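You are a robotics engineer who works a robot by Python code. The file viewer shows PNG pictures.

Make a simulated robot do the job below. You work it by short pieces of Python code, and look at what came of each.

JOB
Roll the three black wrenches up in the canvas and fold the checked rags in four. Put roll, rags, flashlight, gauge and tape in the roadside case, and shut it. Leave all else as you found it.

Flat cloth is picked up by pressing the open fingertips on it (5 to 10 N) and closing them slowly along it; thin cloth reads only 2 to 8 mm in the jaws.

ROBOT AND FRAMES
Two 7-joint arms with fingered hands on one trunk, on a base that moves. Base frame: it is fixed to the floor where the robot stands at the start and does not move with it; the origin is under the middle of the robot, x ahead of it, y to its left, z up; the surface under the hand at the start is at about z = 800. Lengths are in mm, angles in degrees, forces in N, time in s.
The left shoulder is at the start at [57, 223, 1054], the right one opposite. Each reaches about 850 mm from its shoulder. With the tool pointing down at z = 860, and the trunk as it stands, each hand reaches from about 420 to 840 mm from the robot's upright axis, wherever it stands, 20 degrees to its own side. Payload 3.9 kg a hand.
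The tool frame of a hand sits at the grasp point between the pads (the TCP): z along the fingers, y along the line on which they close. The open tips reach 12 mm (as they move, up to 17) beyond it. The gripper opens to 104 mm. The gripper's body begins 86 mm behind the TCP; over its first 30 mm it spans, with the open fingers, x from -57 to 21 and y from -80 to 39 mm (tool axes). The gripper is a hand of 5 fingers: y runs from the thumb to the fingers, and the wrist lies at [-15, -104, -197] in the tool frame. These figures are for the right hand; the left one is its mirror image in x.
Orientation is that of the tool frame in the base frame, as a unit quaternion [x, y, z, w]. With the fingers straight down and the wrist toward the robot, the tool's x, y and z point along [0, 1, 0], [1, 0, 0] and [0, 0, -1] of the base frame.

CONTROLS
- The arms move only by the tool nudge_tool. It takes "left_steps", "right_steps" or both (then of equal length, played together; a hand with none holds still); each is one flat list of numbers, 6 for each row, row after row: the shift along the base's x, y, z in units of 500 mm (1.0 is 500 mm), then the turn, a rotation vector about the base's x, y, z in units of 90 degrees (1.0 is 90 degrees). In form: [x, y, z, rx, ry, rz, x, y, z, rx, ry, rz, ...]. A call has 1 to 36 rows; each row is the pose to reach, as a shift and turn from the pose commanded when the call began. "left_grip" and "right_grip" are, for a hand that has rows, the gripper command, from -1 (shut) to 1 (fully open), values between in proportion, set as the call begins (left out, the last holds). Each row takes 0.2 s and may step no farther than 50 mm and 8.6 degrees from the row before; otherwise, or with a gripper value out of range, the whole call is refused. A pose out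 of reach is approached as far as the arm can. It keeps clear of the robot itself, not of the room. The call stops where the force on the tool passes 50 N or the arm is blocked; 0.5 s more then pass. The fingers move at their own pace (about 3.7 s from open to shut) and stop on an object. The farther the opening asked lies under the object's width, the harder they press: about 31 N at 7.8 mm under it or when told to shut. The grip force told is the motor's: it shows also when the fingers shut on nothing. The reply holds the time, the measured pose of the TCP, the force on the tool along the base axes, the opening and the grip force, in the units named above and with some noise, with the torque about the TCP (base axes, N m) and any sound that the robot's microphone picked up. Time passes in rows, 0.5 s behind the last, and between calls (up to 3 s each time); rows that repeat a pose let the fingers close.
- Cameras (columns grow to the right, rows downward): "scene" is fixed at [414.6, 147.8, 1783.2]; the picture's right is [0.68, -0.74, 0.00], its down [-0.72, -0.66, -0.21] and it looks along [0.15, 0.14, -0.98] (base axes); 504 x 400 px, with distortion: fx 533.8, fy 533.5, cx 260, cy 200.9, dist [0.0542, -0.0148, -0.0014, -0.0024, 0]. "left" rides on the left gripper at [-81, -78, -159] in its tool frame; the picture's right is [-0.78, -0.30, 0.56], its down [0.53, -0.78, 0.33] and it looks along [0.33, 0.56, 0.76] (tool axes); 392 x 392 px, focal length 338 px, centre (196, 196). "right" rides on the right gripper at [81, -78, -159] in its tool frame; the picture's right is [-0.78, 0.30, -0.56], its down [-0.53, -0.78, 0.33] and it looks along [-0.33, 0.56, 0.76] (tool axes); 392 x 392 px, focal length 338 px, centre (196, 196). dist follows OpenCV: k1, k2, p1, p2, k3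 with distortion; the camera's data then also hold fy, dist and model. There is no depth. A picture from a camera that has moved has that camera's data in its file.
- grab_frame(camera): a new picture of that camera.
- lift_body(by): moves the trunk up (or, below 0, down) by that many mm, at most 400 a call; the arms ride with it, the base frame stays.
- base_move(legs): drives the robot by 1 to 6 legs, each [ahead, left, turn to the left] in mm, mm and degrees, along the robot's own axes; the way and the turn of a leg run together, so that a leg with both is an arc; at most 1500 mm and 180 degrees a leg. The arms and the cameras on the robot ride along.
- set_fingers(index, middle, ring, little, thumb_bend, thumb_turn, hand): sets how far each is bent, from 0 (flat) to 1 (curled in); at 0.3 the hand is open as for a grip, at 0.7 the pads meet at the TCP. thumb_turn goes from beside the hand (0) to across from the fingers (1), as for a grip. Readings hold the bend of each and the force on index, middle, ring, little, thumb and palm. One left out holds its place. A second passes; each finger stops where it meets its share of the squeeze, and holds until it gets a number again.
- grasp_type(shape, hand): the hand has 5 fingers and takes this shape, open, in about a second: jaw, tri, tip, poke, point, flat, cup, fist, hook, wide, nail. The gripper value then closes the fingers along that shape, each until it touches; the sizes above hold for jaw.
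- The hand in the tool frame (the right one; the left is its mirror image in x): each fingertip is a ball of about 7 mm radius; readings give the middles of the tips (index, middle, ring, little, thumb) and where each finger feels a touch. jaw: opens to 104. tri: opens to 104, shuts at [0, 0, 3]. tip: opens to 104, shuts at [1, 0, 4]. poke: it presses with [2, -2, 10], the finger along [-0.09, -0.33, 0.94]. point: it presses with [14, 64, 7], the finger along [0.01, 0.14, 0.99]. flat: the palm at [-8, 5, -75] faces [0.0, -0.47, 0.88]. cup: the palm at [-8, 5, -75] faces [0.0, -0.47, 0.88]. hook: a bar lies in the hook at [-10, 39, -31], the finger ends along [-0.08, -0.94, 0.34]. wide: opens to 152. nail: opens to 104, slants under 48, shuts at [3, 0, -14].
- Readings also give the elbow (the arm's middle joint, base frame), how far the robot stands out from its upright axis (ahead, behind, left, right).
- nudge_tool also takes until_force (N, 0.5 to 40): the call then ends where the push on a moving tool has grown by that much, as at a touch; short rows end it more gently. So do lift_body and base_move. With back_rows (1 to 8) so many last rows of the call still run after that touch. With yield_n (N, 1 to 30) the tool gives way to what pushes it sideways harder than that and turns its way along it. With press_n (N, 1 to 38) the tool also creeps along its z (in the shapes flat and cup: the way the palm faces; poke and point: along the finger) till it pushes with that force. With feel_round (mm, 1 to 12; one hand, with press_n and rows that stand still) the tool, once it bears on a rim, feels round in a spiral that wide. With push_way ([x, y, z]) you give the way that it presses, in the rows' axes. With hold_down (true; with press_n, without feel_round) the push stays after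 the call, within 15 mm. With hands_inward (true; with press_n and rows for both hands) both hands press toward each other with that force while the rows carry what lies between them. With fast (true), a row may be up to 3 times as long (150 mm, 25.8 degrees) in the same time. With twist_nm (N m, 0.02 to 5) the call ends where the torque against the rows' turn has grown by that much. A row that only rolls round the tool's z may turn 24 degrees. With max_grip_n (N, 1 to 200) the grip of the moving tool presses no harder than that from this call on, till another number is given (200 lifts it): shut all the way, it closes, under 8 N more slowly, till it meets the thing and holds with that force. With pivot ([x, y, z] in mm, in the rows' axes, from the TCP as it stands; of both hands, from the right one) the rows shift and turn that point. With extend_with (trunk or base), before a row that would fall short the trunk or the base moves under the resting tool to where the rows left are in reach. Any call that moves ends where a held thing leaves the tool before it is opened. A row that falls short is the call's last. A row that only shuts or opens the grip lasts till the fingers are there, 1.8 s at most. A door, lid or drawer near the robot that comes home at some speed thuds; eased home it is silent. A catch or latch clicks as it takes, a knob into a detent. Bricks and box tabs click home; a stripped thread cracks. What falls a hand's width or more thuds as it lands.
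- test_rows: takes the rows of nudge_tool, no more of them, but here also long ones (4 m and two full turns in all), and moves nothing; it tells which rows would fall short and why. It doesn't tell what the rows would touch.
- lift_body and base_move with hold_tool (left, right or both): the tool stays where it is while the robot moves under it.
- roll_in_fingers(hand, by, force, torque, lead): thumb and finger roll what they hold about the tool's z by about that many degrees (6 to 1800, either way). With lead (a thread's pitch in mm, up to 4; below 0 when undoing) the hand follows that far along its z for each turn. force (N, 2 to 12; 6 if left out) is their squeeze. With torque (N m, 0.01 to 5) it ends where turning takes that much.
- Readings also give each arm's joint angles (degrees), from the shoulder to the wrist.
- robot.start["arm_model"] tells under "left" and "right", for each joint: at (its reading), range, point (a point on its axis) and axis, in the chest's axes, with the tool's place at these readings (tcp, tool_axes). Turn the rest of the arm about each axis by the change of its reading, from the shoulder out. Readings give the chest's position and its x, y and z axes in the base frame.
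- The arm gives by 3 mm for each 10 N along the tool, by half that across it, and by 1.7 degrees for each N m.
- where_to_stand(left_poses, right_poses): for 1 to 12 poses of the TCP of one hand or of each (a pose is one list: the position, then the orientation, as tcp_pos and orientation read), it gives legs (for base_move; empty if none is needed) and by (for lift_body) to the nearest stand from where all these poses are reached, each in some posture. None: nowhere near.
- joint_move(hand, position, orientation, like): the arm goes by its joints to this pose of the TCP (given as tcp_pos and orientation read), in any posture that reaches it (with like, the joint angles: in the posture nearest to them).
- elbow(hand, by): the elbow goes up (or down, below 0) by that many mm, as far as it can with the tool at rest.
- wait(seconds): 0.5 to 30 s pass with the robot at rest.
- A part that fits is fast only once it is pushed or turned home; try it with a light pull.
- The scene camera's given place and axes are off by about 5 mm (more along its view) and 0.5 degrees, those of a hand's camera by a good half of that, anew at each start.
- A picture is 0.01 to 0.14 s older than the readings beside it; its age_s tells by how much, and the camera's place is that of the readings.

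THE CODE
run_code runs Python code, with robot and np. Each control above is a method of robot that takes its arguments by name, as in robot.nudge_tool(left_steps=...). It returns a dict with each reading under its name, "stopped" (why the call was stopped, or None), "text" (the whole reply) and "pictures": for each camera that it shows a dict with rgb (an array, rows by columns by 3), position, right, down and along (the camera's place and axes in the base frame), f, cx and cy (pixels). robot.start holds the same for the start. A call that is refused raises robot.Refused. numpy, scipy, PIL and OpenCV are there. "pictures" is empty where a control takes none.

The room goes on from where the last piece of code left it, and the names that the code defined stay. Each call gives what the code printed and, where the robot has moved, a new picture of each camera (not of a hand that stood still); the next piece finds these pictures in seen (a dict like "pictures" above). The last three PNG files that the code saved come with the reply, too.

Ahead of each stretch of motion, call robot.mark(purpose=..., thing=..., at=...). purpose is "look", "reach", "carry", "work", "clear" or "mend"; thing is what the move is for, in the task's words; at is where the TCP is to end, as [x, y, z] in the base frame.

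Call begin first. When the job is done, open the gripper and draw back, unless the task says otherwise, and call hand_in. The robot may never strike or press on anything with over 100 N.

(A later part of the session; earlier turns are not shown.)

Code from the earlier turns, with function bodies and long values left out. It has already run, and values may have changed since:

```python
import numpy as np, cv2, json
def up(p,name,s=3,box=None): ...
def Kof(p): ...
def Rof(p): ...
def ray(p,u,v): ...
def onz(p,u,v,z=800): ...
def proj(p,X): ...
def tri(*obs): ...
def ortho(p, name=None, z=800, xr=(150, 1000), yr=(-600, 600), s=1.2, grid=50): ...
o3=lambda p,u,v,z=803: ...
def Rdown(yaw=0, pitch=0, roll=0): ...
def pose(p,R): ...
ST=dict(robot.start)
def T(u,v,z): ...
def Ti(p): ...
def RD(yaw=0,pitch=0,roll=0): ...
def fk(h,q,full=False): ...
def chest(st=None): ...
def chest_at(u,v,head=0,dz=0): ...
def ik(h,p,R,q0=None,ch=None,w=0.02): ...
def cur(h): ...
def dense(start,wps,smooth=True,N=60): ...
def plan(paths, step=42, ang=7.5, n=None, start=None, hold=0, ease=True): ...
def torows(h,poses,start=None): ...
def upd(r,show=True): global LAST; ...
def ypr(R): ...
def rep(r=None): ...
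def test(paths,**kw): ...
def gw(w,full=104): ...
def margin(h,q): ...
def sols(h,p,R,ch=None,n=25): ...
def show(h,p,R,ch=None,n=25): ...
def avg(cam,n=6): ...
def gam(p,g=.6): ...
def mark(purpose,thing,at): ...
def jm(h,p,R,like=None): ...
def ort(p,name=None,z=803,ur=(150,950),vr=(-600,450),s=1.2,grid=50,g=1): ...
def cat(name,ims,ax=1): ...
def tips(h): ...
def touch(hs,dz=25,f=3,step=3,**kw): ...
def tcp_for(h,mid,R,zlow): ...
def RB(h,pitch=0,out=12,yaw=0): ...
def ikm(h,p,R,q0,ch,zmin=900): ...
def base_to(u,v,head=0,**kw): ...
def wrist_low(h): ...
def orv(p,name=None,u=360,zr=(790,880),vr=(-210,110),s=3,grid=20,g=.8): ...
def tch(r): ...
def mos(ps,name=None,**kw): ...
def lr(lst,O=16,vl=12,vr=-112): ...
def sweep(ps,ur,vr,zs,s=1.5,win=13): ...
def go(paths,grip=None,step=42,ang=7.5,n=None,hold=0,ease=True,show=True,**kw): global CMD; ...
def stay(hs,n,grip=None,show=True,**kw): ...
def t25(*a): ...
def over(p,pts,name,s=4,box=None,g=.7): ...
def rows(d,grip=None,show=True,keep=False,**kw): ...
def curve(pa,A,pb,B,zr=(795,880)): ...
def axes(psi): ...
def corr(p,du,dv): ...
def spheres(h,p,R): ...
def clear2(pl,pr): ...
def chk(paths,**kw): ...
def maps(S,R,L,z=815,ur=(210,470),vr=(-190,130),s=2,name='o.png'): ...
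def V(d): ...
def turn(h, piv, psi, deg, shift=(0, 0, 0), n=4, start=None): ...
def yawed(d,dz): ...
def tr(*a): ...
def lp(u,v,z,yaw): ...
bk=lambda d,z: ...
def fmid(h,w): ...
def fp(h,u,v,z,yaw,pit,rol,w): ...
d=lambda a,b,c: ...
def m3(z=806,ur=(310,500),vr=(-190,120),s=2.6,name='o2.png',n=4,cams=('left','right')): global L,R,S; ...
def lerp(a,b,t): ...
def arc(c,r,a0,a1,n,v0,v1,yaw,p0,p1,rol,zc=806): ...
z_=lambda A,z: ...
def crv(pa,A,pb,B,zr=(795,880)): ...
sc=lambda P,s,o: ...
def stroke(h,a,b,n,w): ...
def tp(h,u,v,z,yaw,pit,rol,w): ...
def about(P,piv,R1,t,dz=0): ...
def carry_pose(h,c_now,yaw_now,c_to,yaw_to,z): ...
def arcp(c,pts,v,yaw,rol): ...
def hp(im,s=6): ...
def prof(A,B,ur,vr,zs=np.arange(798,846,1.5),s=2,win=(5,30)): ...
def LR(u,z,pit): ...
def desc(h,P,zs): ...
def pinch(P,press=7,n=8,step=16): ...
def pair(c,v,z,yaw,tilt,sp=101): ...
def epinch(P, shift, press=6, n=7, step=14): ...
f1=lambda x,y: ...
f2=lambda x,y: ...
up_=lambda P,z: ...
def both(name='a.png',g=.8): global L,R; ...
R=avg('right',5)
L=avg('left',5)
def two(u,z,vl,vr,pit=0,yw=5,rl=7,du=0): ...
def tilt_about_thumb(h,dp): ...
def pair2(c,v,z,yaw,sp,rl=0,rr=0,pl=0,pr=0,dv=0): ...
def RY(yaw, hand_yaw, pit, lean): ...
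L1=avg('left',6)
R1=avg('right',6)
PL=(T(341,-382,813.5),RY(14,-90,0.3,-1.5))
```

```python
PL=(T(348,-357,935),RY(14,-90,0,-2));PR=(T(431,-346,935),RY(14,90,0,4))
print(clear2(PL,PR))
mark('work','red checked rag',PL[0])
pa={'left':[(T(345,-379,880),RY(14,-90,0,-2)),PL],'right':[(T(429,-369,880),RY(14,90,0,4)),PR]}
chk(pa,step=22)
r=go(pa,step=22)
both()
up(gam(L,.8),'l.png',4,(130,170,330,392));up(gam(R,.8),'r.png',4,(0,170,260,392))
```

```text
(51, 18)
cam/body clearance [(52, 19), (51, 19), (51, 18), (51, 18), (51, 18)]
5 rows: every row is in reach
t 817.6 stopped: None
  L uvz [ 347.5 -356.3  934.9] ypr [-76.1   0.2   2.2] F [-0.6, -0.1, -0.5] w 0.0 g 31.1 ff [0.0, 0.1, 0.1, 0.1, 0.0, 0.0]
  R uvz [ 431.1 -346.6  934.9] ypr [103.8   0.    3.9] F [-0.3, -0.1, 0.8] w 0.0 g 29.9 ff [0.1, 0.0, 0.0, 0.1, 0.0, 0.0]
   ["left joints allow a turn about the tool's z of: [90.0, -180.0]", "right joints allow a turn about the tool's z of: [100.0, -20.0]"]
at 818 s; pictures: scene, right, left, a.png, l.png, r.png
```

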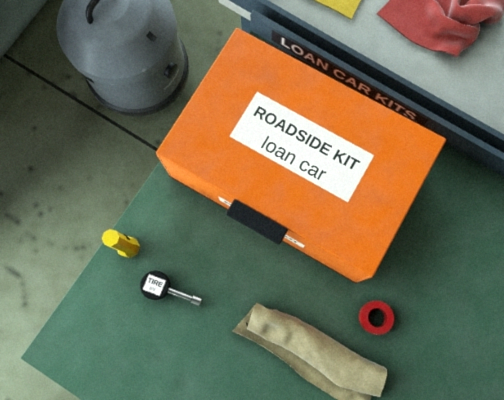

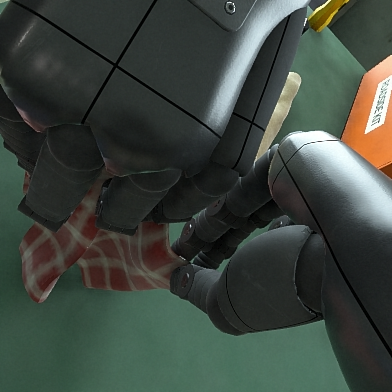

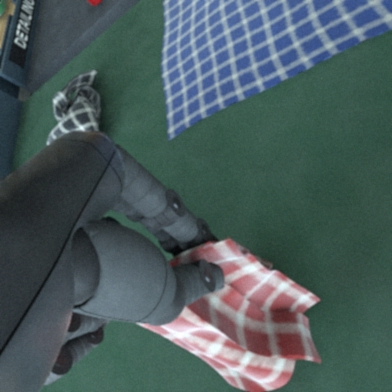

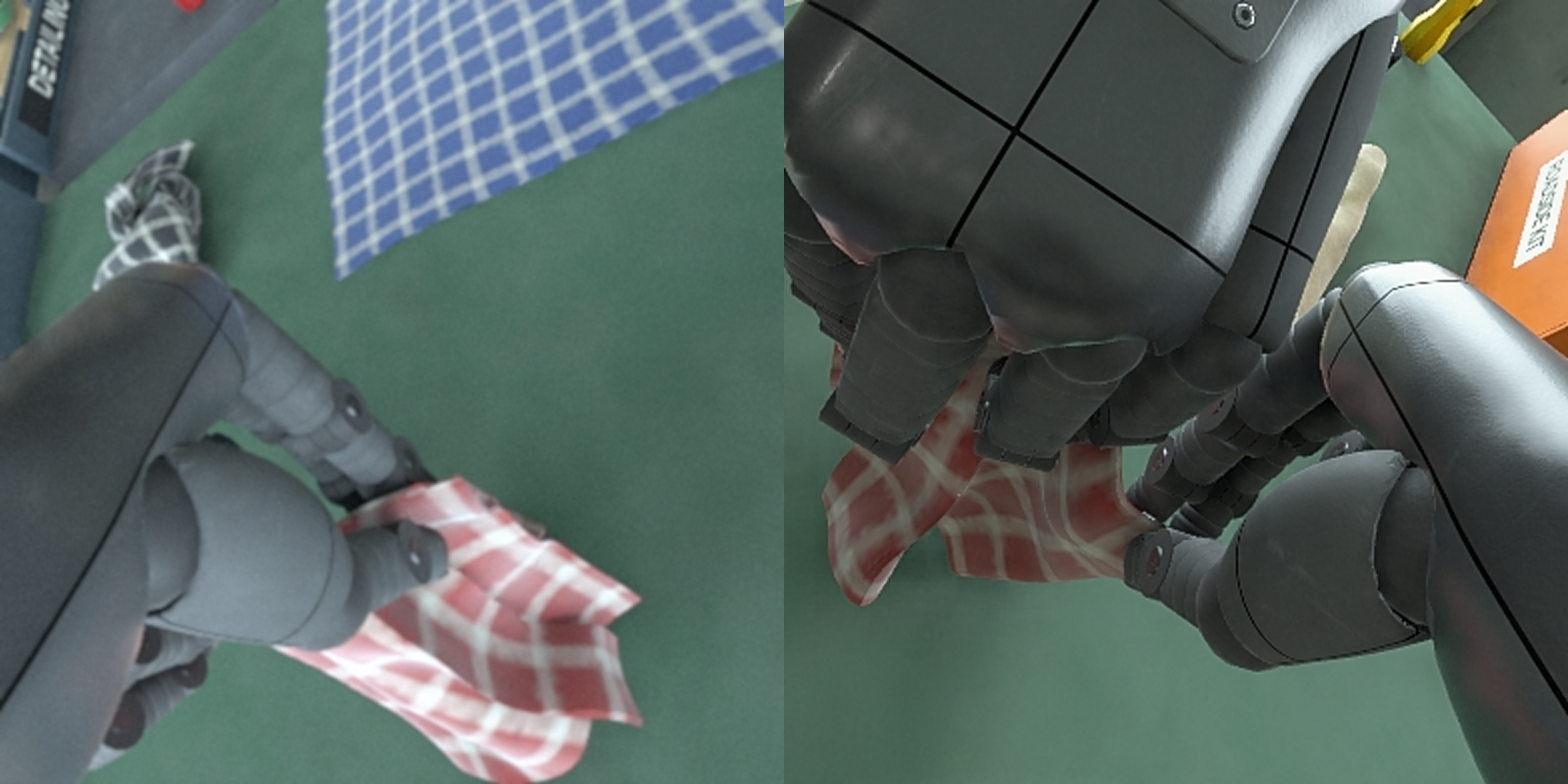

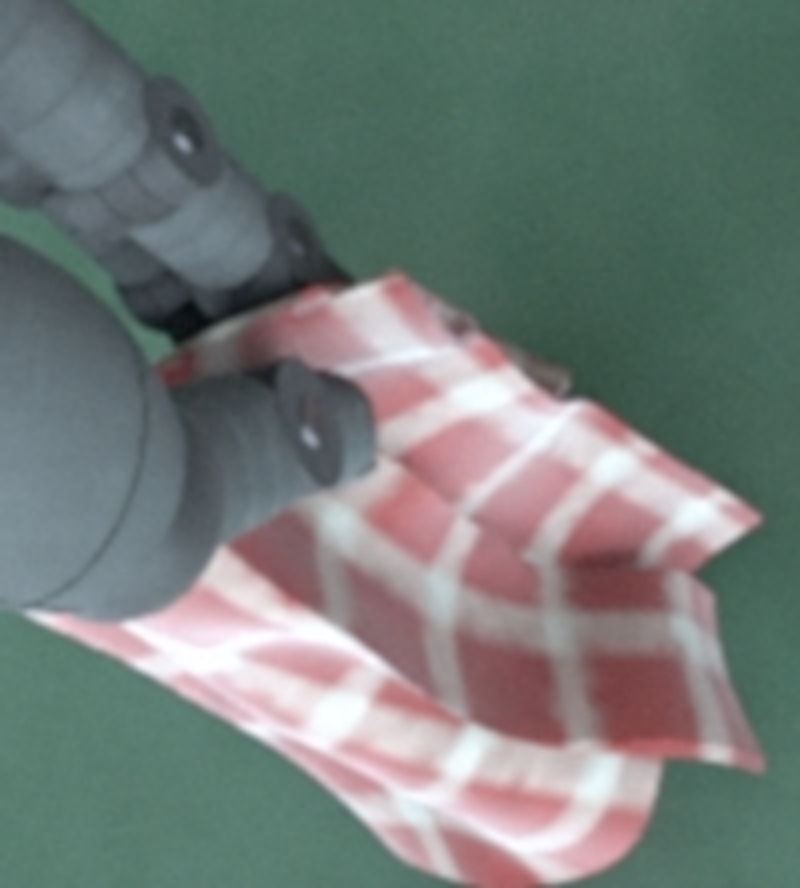

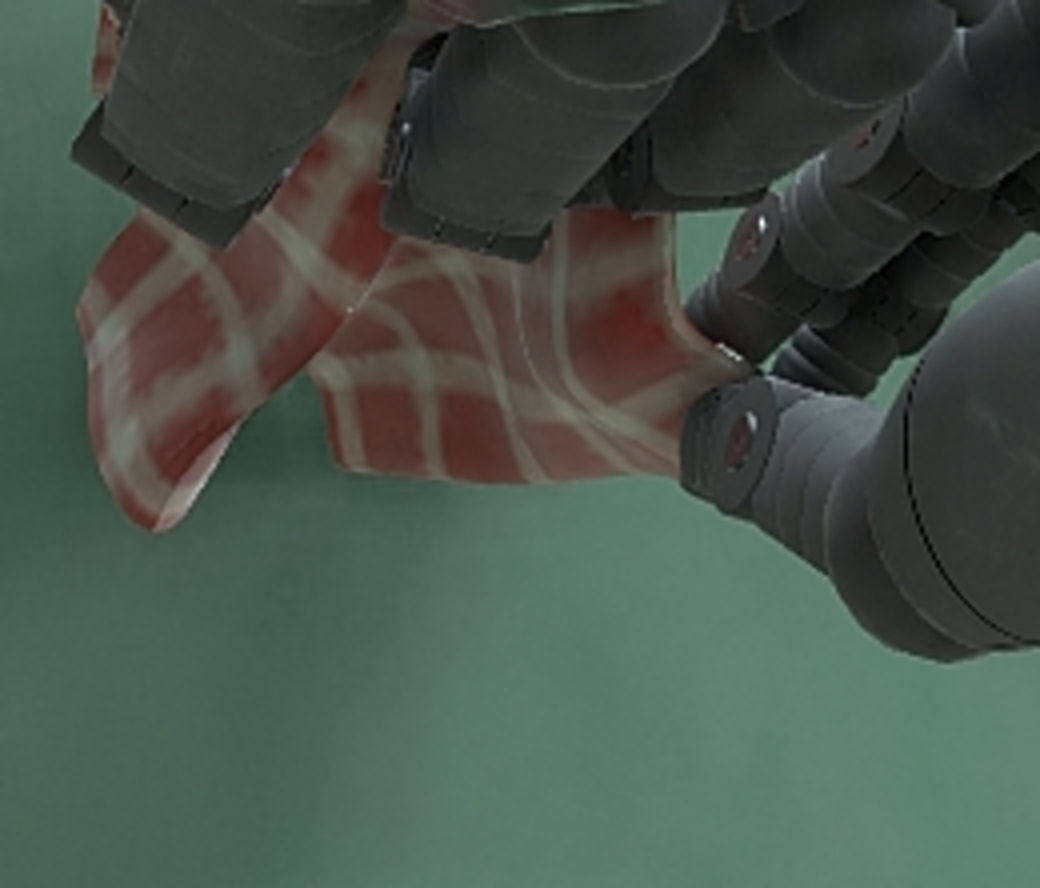

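```python
def pr3(c,v,z,yaw,tilt,sp=84,ll=-2,lr=4,dv=0):
    a=np.radians(yaw);e=np.array([np.cos(a),np.sin(a)])*sp/2;f=np.array([-np.sin(a),np.cos(a)])*dv/2
    return (T(c-e[0]+f[0],v-e[1]+f[1],z),RY(yaw,-90,tilt,ll)),(T(c+e[0]-f[0],v+e[1]-f[1],z),RY(yaw,90,-tilt,lr))
W=[pr3(393,-395,908,12,-10,dv=8),pr3(398,-450,862,9,-20,dv=6),pr3(401,-497,822,7,-25,dv=4)]
pa={'left':[w[0] for w in W],'right':[w[1] for w in W]}
mark('work','red checked rag',W[-1][0][0])
chk(pa,step=24)
```

```text
cam/body clearance [(51, 19), (50, 18), (49, 18), (49, 17), (48, 17), (47, 17), (46, 16), (46, 16), (45, 16)]
9 rows: every row is in reach
at 818 s; pictures: scene
```

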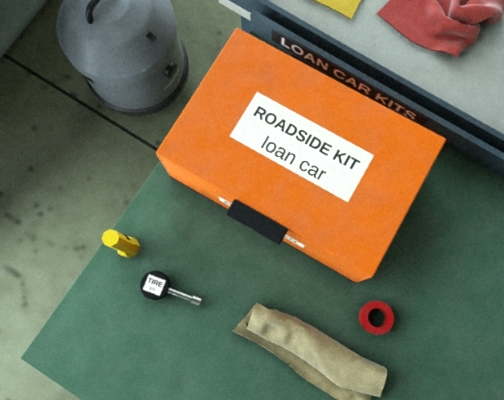

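```python
r=go(pa,step=24)
both()
m3(z=810,ur=(290,490),vr=(-560,-320),s=3,name='o2.png')
```

```text
t 820.6 stopped: None
  L uvz [ 359.9 -500.7  823.1] ypr [-82.9 -24.9   2. ] F [-1.3, 0.9, -0.1] w 0.0 g 31.5 ff [0.0, 0.0, 0.0, 0.0, 0.0, 0.0]
  R uvz [ 442.8 -495.5  822.4] ypr [97.2 24.8  4. ] F [0.1, -0.2, 1.8] w 0.0 g 31.1 ff [0.0, 0.1, 0.0, 0.0, 0.1, 0.0]
   ["left joints allow a turn about the tool's z of: [40.0, -100.0]", "right joints allow a turn about the tool's z of: [100.0, -30.0]"]
at 821 s; pictures: scene, right, left, a.png, o2.png
```

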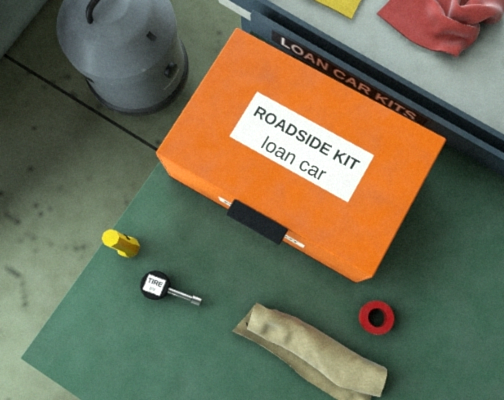

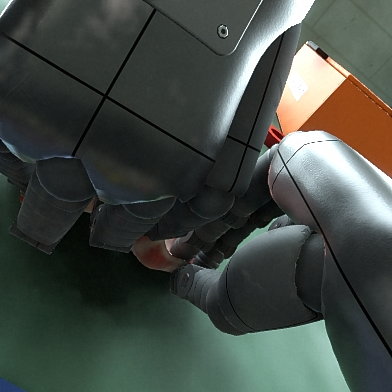

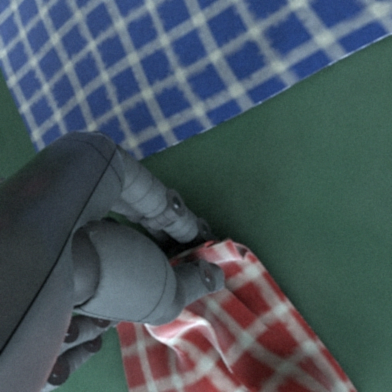

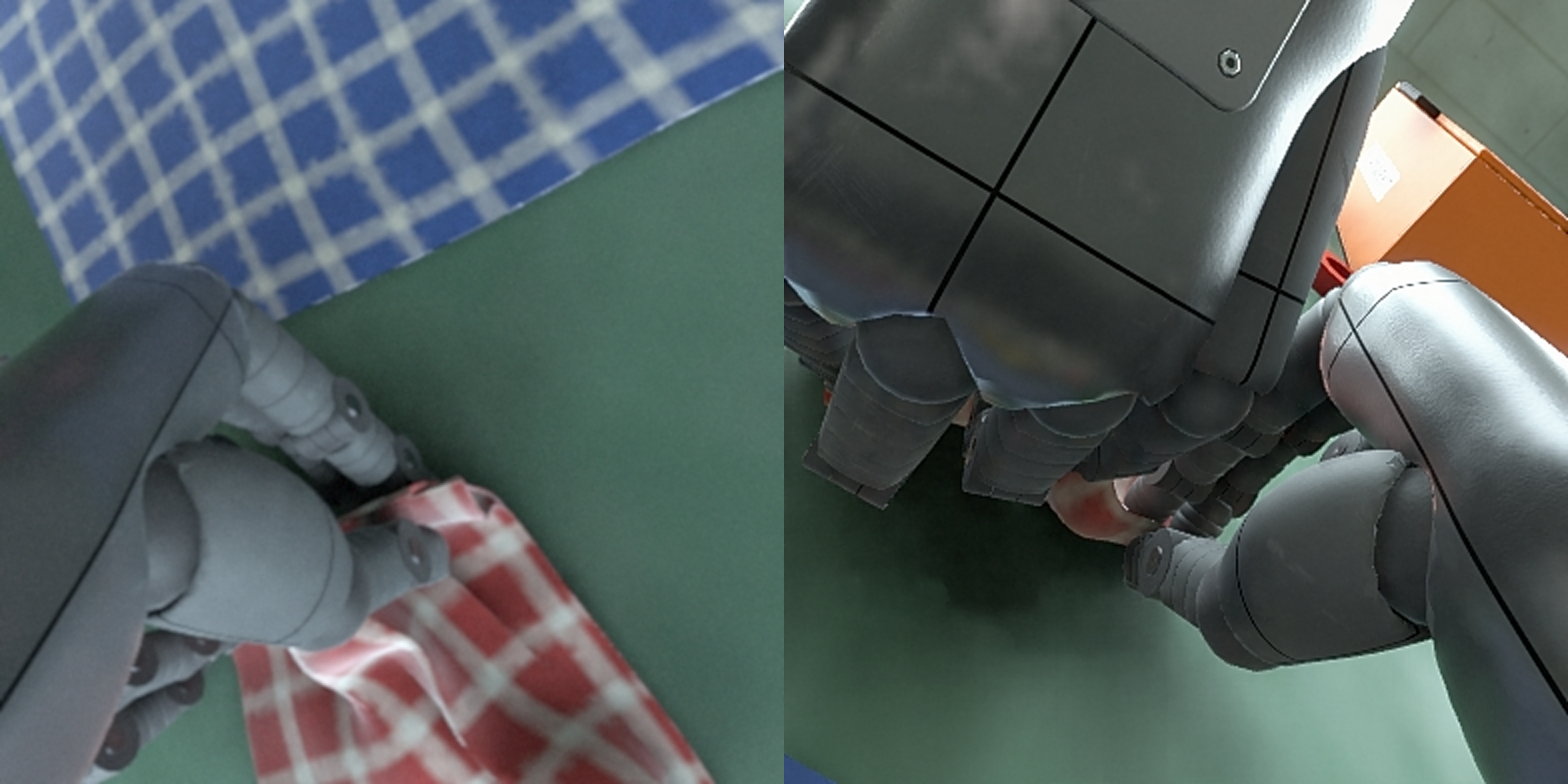

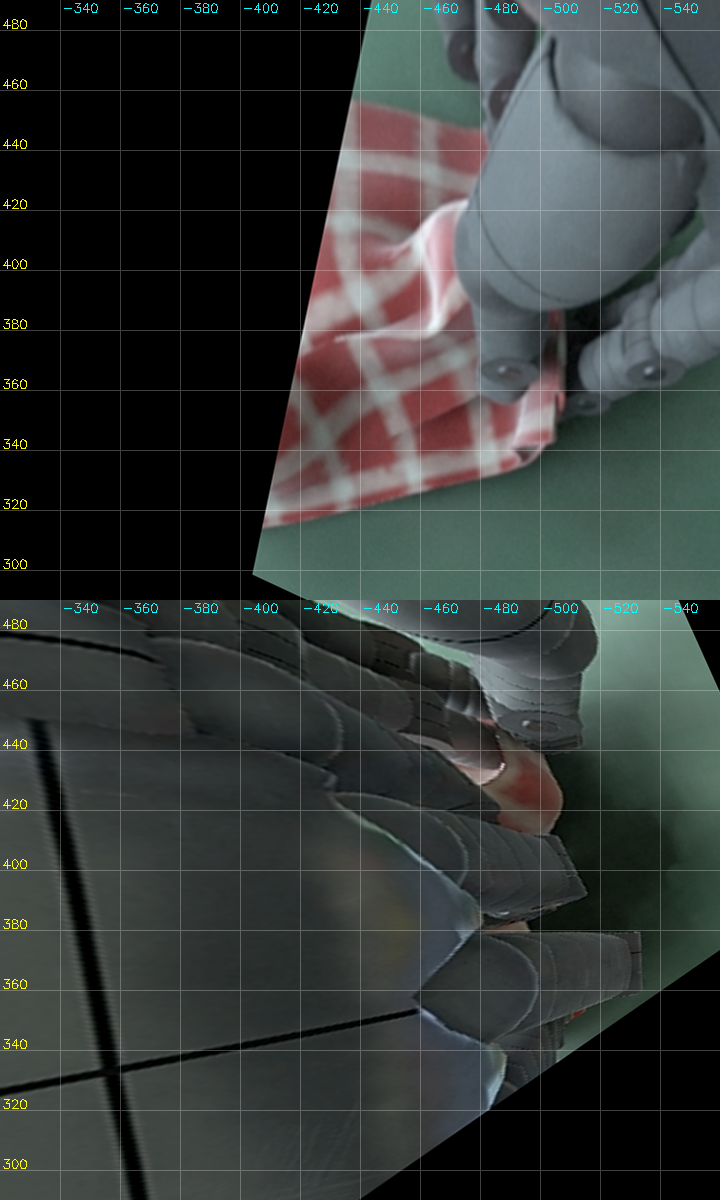

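```python
mark('clear','red checked rag',T(330,-470,930))
hs=('left','right')
r=rows({h:[(cur(h)[0]+V([0,-1,1])*k,cur(h)[1]) for k in (0.5,1,2,3,4,5)] for h in hs},grip={h:gw(34) for h in hs},show=False)
pa={'left':[(cur('left')[0]+V([0,-14,28]),cur('left')[1]),(T(350,-440,915),RD(-55,-8,0))],'right':[(cur('right')[0]+V([0,-14,28]),cur('right')[1]),(T(430,-580,915),RD(60,8,3))]}
chk(pa,step=36)
r=go(pa,step=36)
both()
m3(z=810,ur=(270,510),vr=(-560,-300),s=2.8,name='o2.png')
```

```text
cam/body clearance [(43, 15), (50, 13), (59, 9), (72, 10), (87, 9), (107, 21), (132, 50), (141, 64)]
8 rows: every row is in reach
t 825.6 stopped: None
  L uvz [ 350.3 -440.4  915.2] ypr [-54.8  -8.1   0.3] F [-1.5, 0.4, 0.3] w 35.5 g 0.0 ff [0.1, 0.0, 0.0, 0.0, 0.0, 0.0]
  R uvz [ 430.7 -580.4  914.4] ypr [60.   8.1  2.9] F [0.3, -0.2, 0.6] w 34.0 g 0.2 ff [0.0, 0.0, 0.0, 0.0, 0.0, 0.0]
   ["left joints allow a turn about the tool's z of: [100.0, -130.0]", "right joints allow a turn about the tool's z of: [200.0, -130.0]"]
at 826 s; pictures: scene, right, left, a.png, o2.png
```

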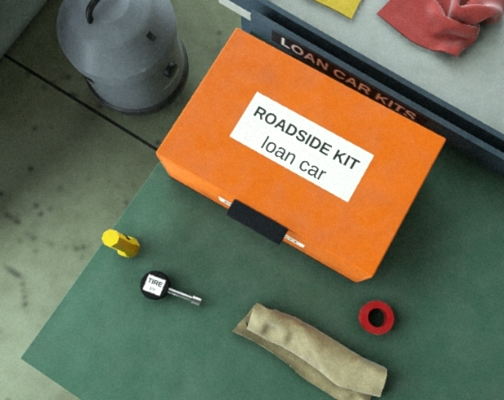

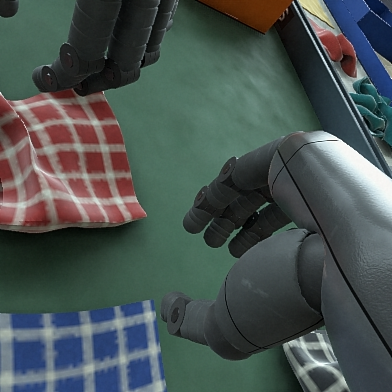

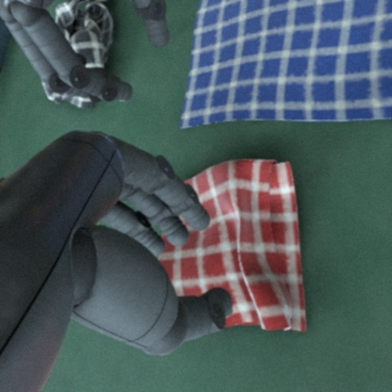

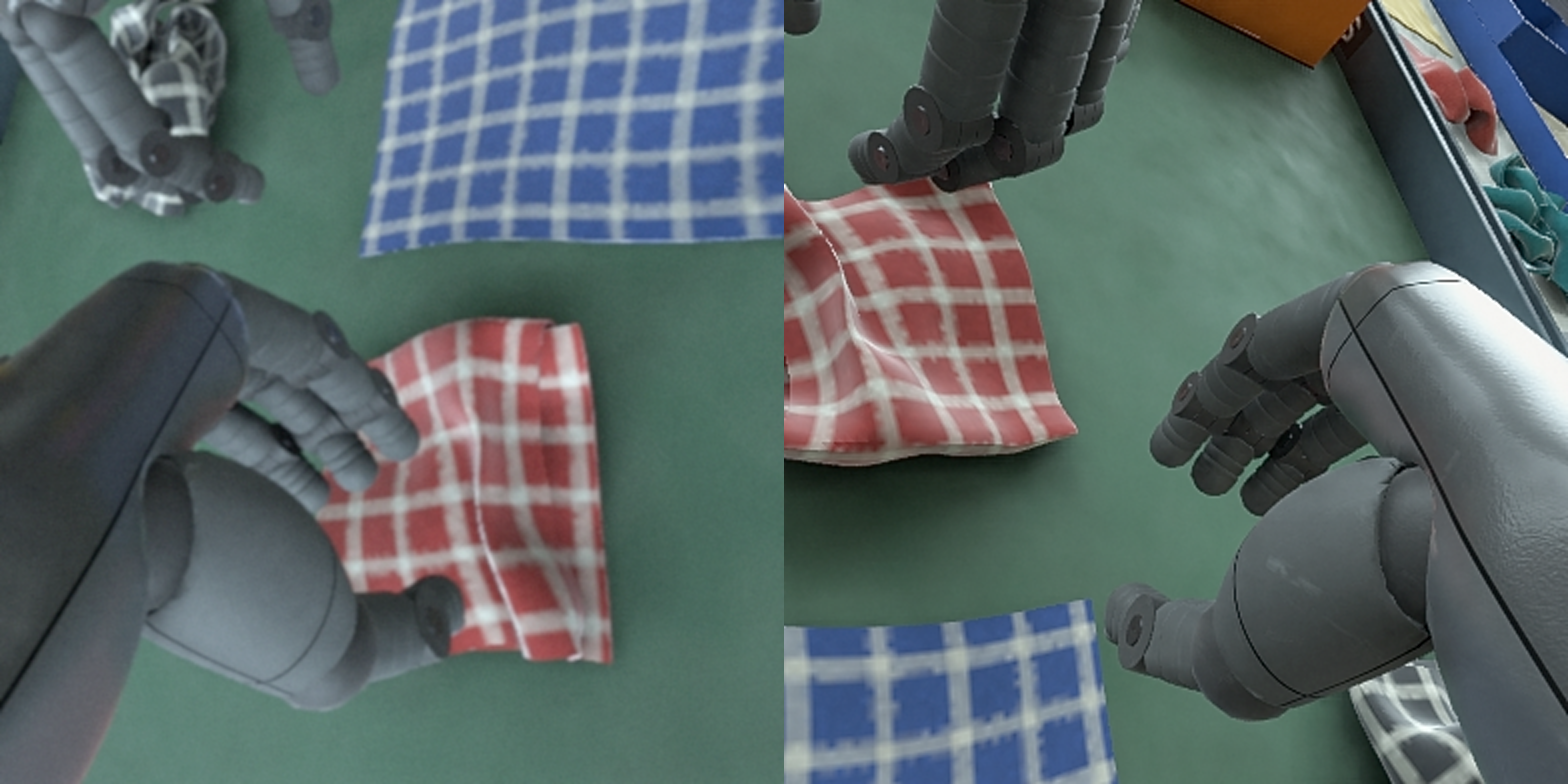

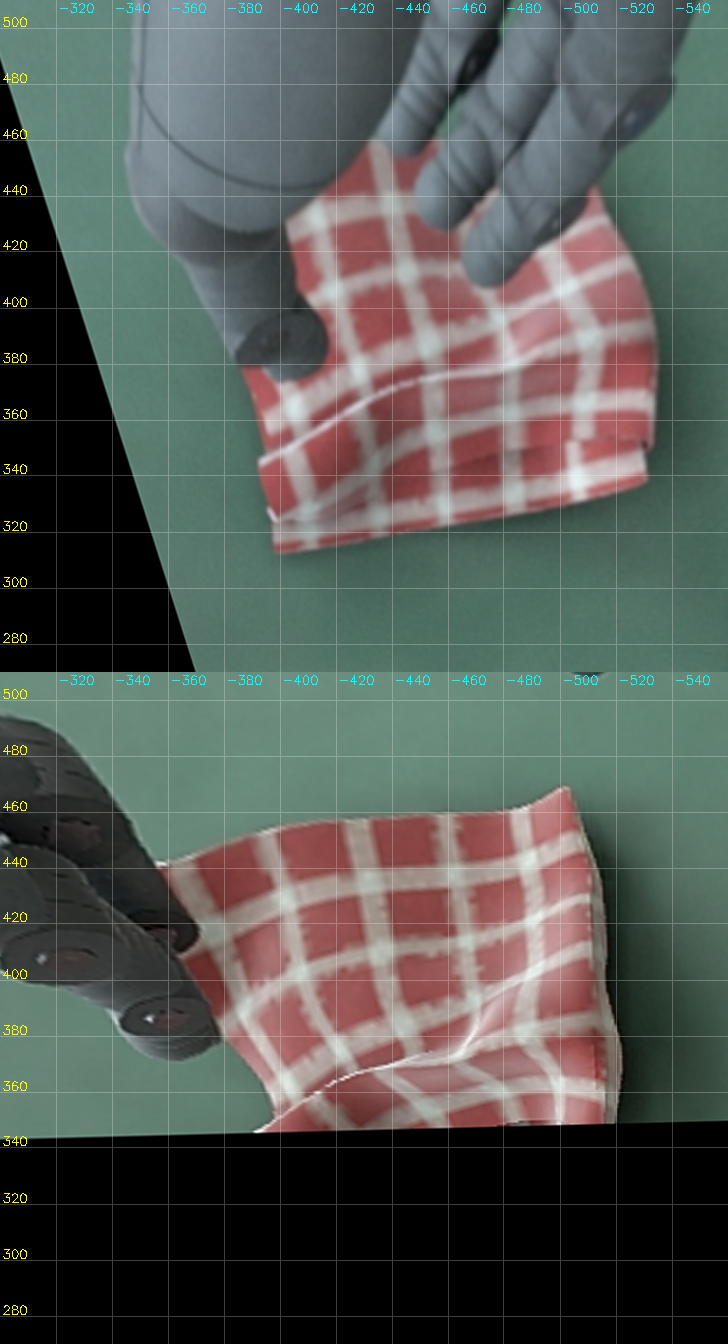

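```python
PL=(T(322,-262,925),RD(0,4,-3));PR=(T(322,-505,925),RD(0,4,3))
mark('reach','blue checked rag',T(320,-588,813))
pa={'left':[(T(335,-340,928),RD(-28,-2,-2)),PL],'right':[(T(385,-560,925),RD(30,6,3)),PR]}
chk(pa,step=45,ang=8)
r=go(pa,grip={'left':gw(42),'right':gw(42)},step=45,ang=8)
both()
```

```text
cam/body clearance [(147, 80), (143, 107), (136, 131), (127, 154), (114, 174), (97, 191), (76, 204), (54, 206), (45, 197)]
9 rows: every row is in reach
t 828.5 stopped: None
  L uvz [ 321.3 -261.7  924.7] ypr [-0.1  3.8 -3.3] F [-1.5, 0.3, 0.5] w 41.6 g 0.1 ff [0.0, 0.0, 0.0, 0.0, 0.1, 0.0]
  R uvz [ 322.  -504.4  925. ] ypr [-0.2  4.   2.9] F [0.3, -0.6, 0.8] w 40.1 g 0.0 ff [0.0, 0.0, 0.1, 0.1, 0.1, 0.0]
   ["left joints allow a turn about the tool's z of: [240.0, -120.0]", "right joints allow a turn about the tool's z of: [120.0, -240.0]"]
at 829 s; pictures: scene, right, left, a.png
```

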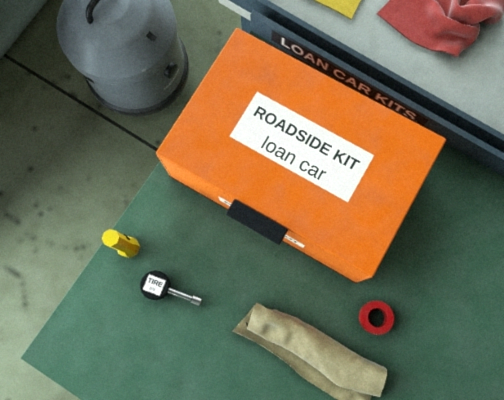

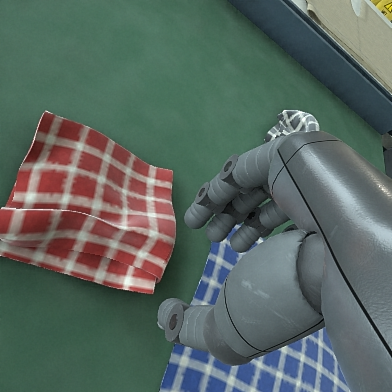

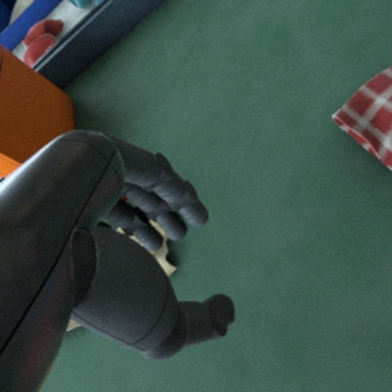

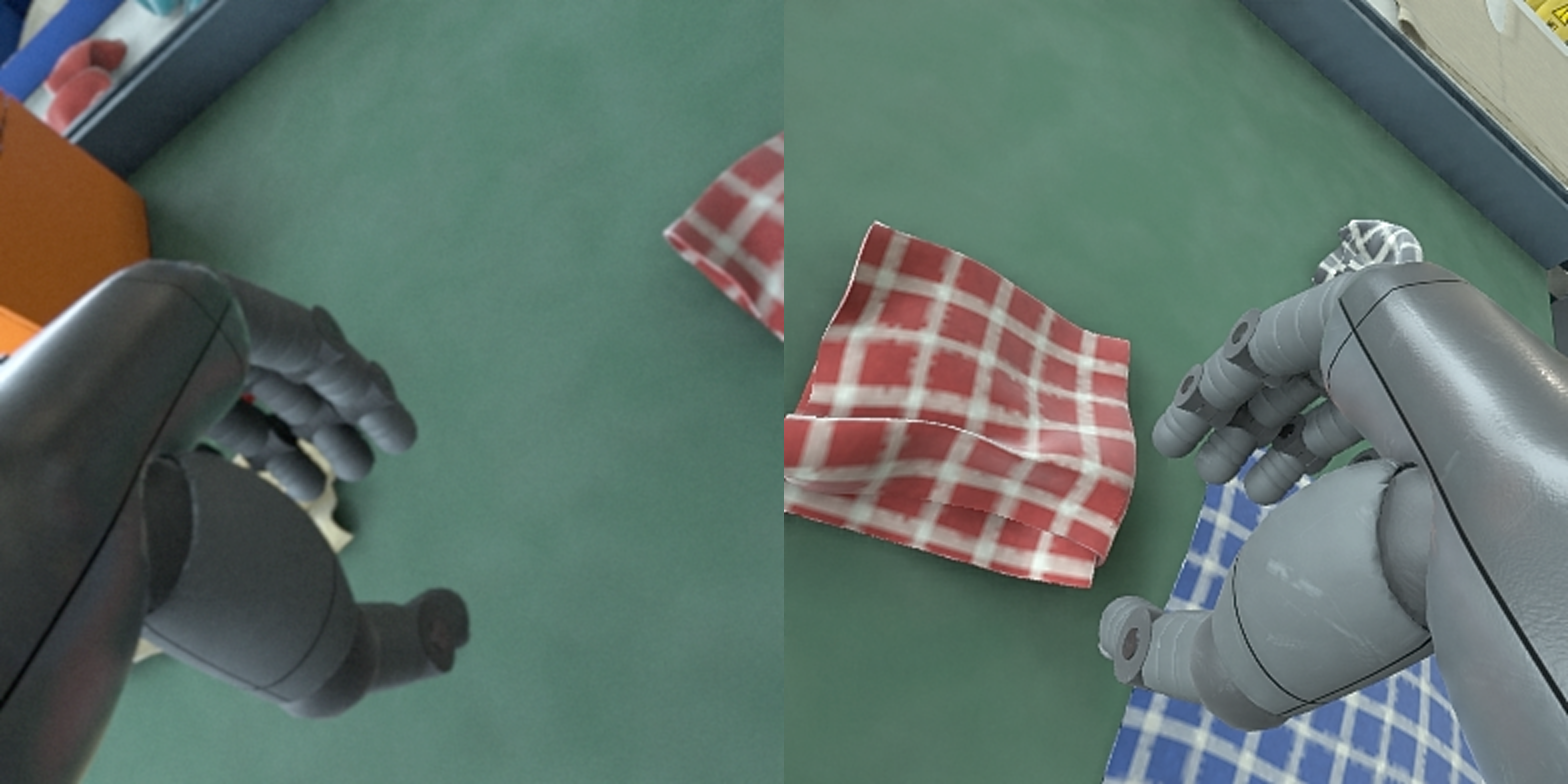

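```python
r=base_to(-131,-692)
both()
m3(z=802,ur=(150,720),vr=(-920,-500),s=1.7,name='o2.png')
print(Ti(ST['right_elbow']))
```

```text
t 831.1 stopped: None
  L uvz [ 321.3 -572.3  924.7] ypr [-0.1  3.8 -3.3] F [-1.3, 0.3, 0.1] w 41.6 g 0.2 ff [0.0, 0.1, 0.0, 0.1, 0.1, 0.0]
  R uvz [ 322.  -815.1  924.9] ypr [-0.   4.   3.1] F [0.2, -0.4, 0.5] w 40.1 g 0.0 ff [0.0, 0.0, 0.0, 0.0, 0.1, 0.0]
base [-131.3 -692.7] 0.1
[  160.9 -1139.1  1100. ]
at 831 s; pictures: scene, right, left, a.png, o2.png
```

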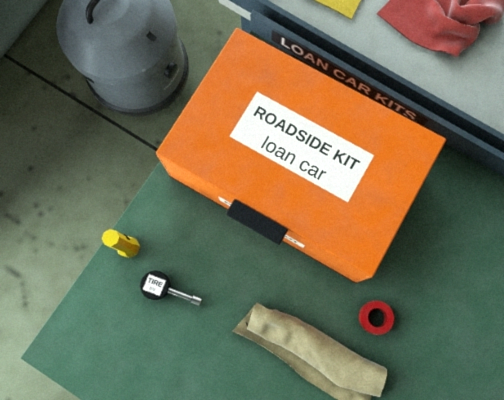

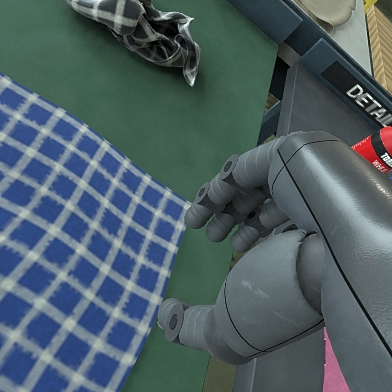

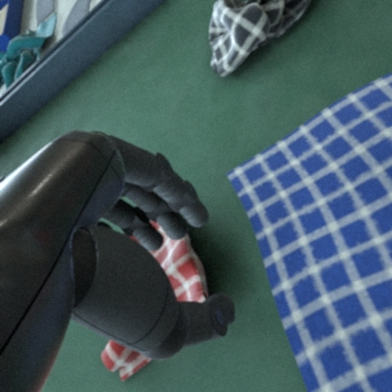

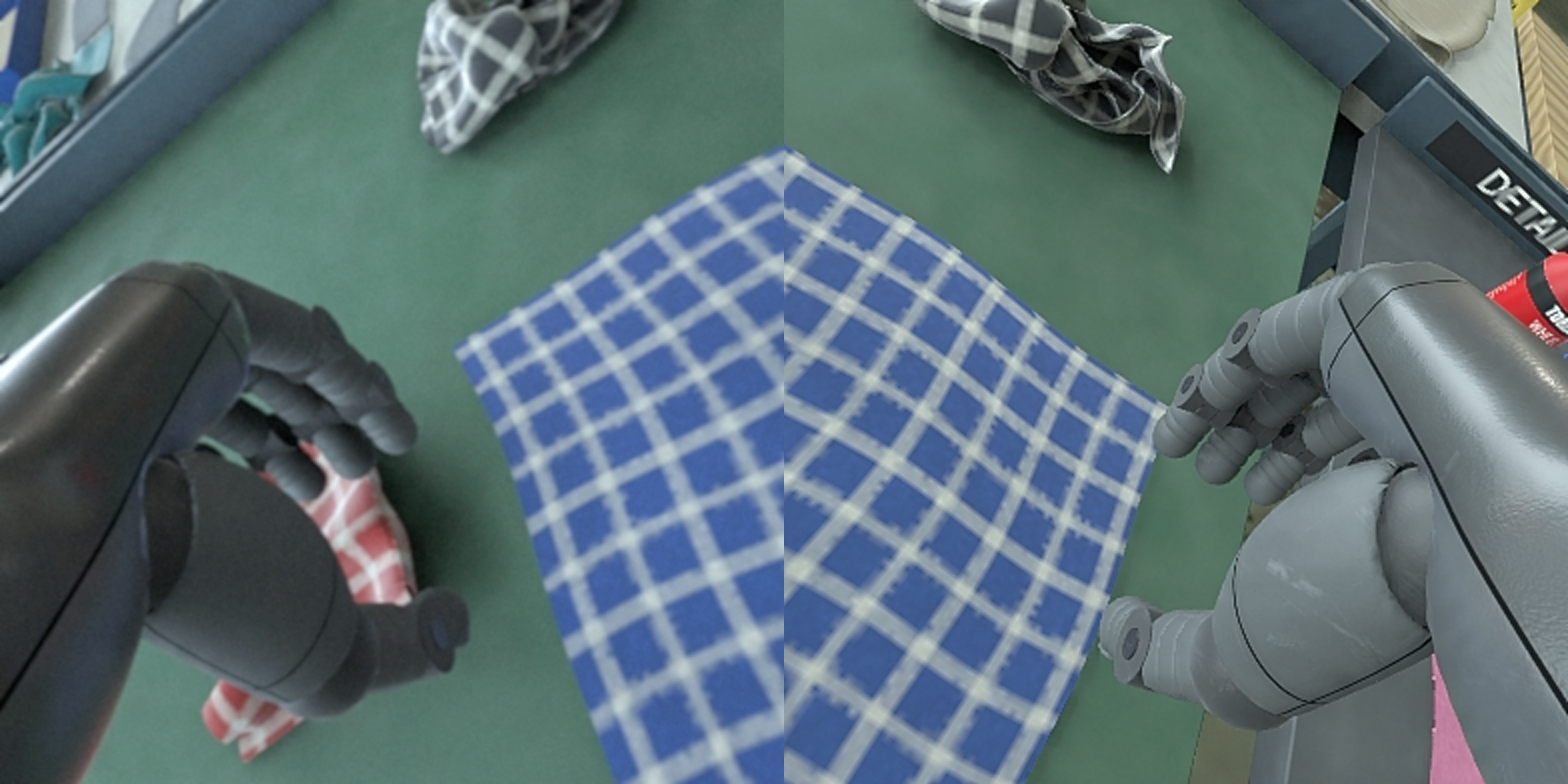

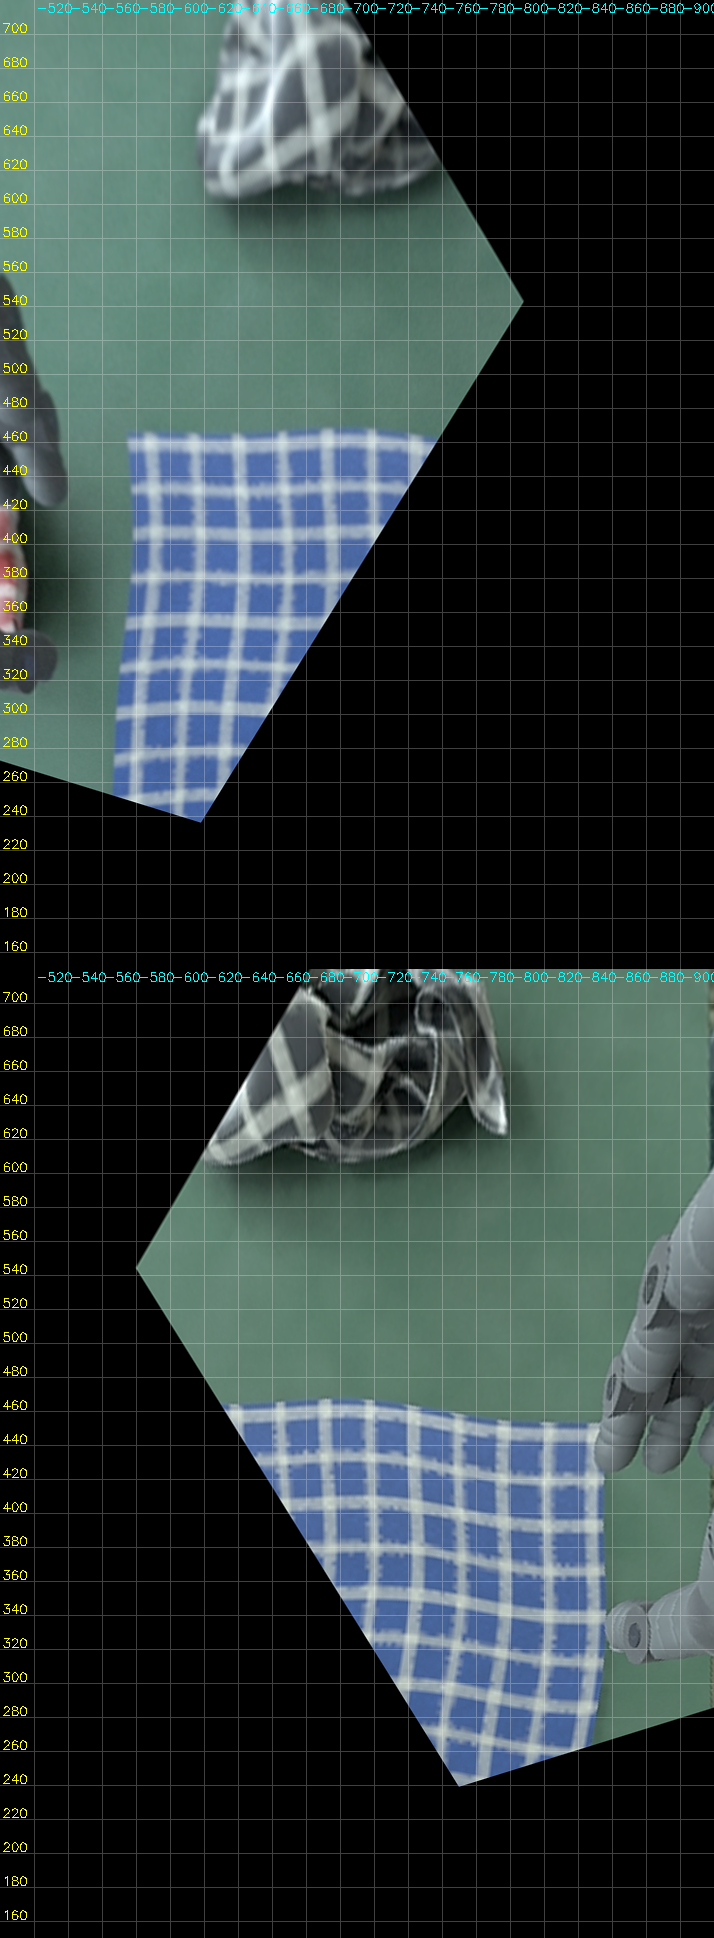

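```python
PL=(T(324,-576,812.8),RD(-3,1,-3));PR=(T(312,-810,812.8),RD(-3,1,3))
mark('reach','blue checked rag',PL[0])
r=go({'left':[up_(PL,30),up_(PL,10)],'right':[up_(PR,30),up_(PR,10)]},step=36,show=False)
r=pinch({'left':PL,'right':PR},press=7)
both('b.png')
mark('work','blue checked rag',T(320,-578,940))
r=go({'left':[(T(323,-578,855),PL[1])],'right':[(T(312,-808,855),PR[1])]},step=20)
both()
```

```text
left [[350.6, -583.3, 809.7], [352.7, -567.8, 808.8], [295.3, -573.3, 810.3]]
right [[339.6, -805.8, 808.8], [337.6, -822.6, 808.8], [282.8, -808.2, 809.6]]
t 839.0 stopped: None
  L uvz [ 324.9 -576.1  812.2] ypr [-3.1  1.3 -3. ] F [-1.8, 0.6, 8.6] w 0.0 g 31.3 ff [0.0, 0.0, 0.0, 0.0, 0.1, 0.1]
  R uvz [ 311.2 -809.8  812.7] ypr [-3.1  0.9  3.1] F [-0.1, -0.4, 6.1] w 0.0 g 31.0 ff [0.1, 0.0, 0.0, 0.1, 0.0, 0.0]
   ["left joints allow a turn about the tool's z of: [240.0, -90.0]", "right joints allow a turn about the tool's z of: [80.0, -250.0]"]
t 840.1 stopped: None
  L uvz [ 322.2 -577.7  851.8] ypr [-3.1  0.5 -3.2] F [-1.2, 0.1, 0.2] w 0.0 g 19.9 ff [0.0, 0.1, 0.0, 0.1, 0.1, 0.0]
  R uvz [ 311.6 -808.1  851.4] ypr [-3.2  1.   2.9] F [0.2, -0.2, 0.3] w 0.0 g 31.2 ff [0.1, 0.0, 0.0, 0.0, 0.1, 0.0]
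   ["left joints allow a turn about the tool's z of: [240.0, -90.0]", "right joints allow a turn about the tool's z of: [80.0, -250.0]"]
at 841 s; pictures: scene, right, left, b.png, a.png
```

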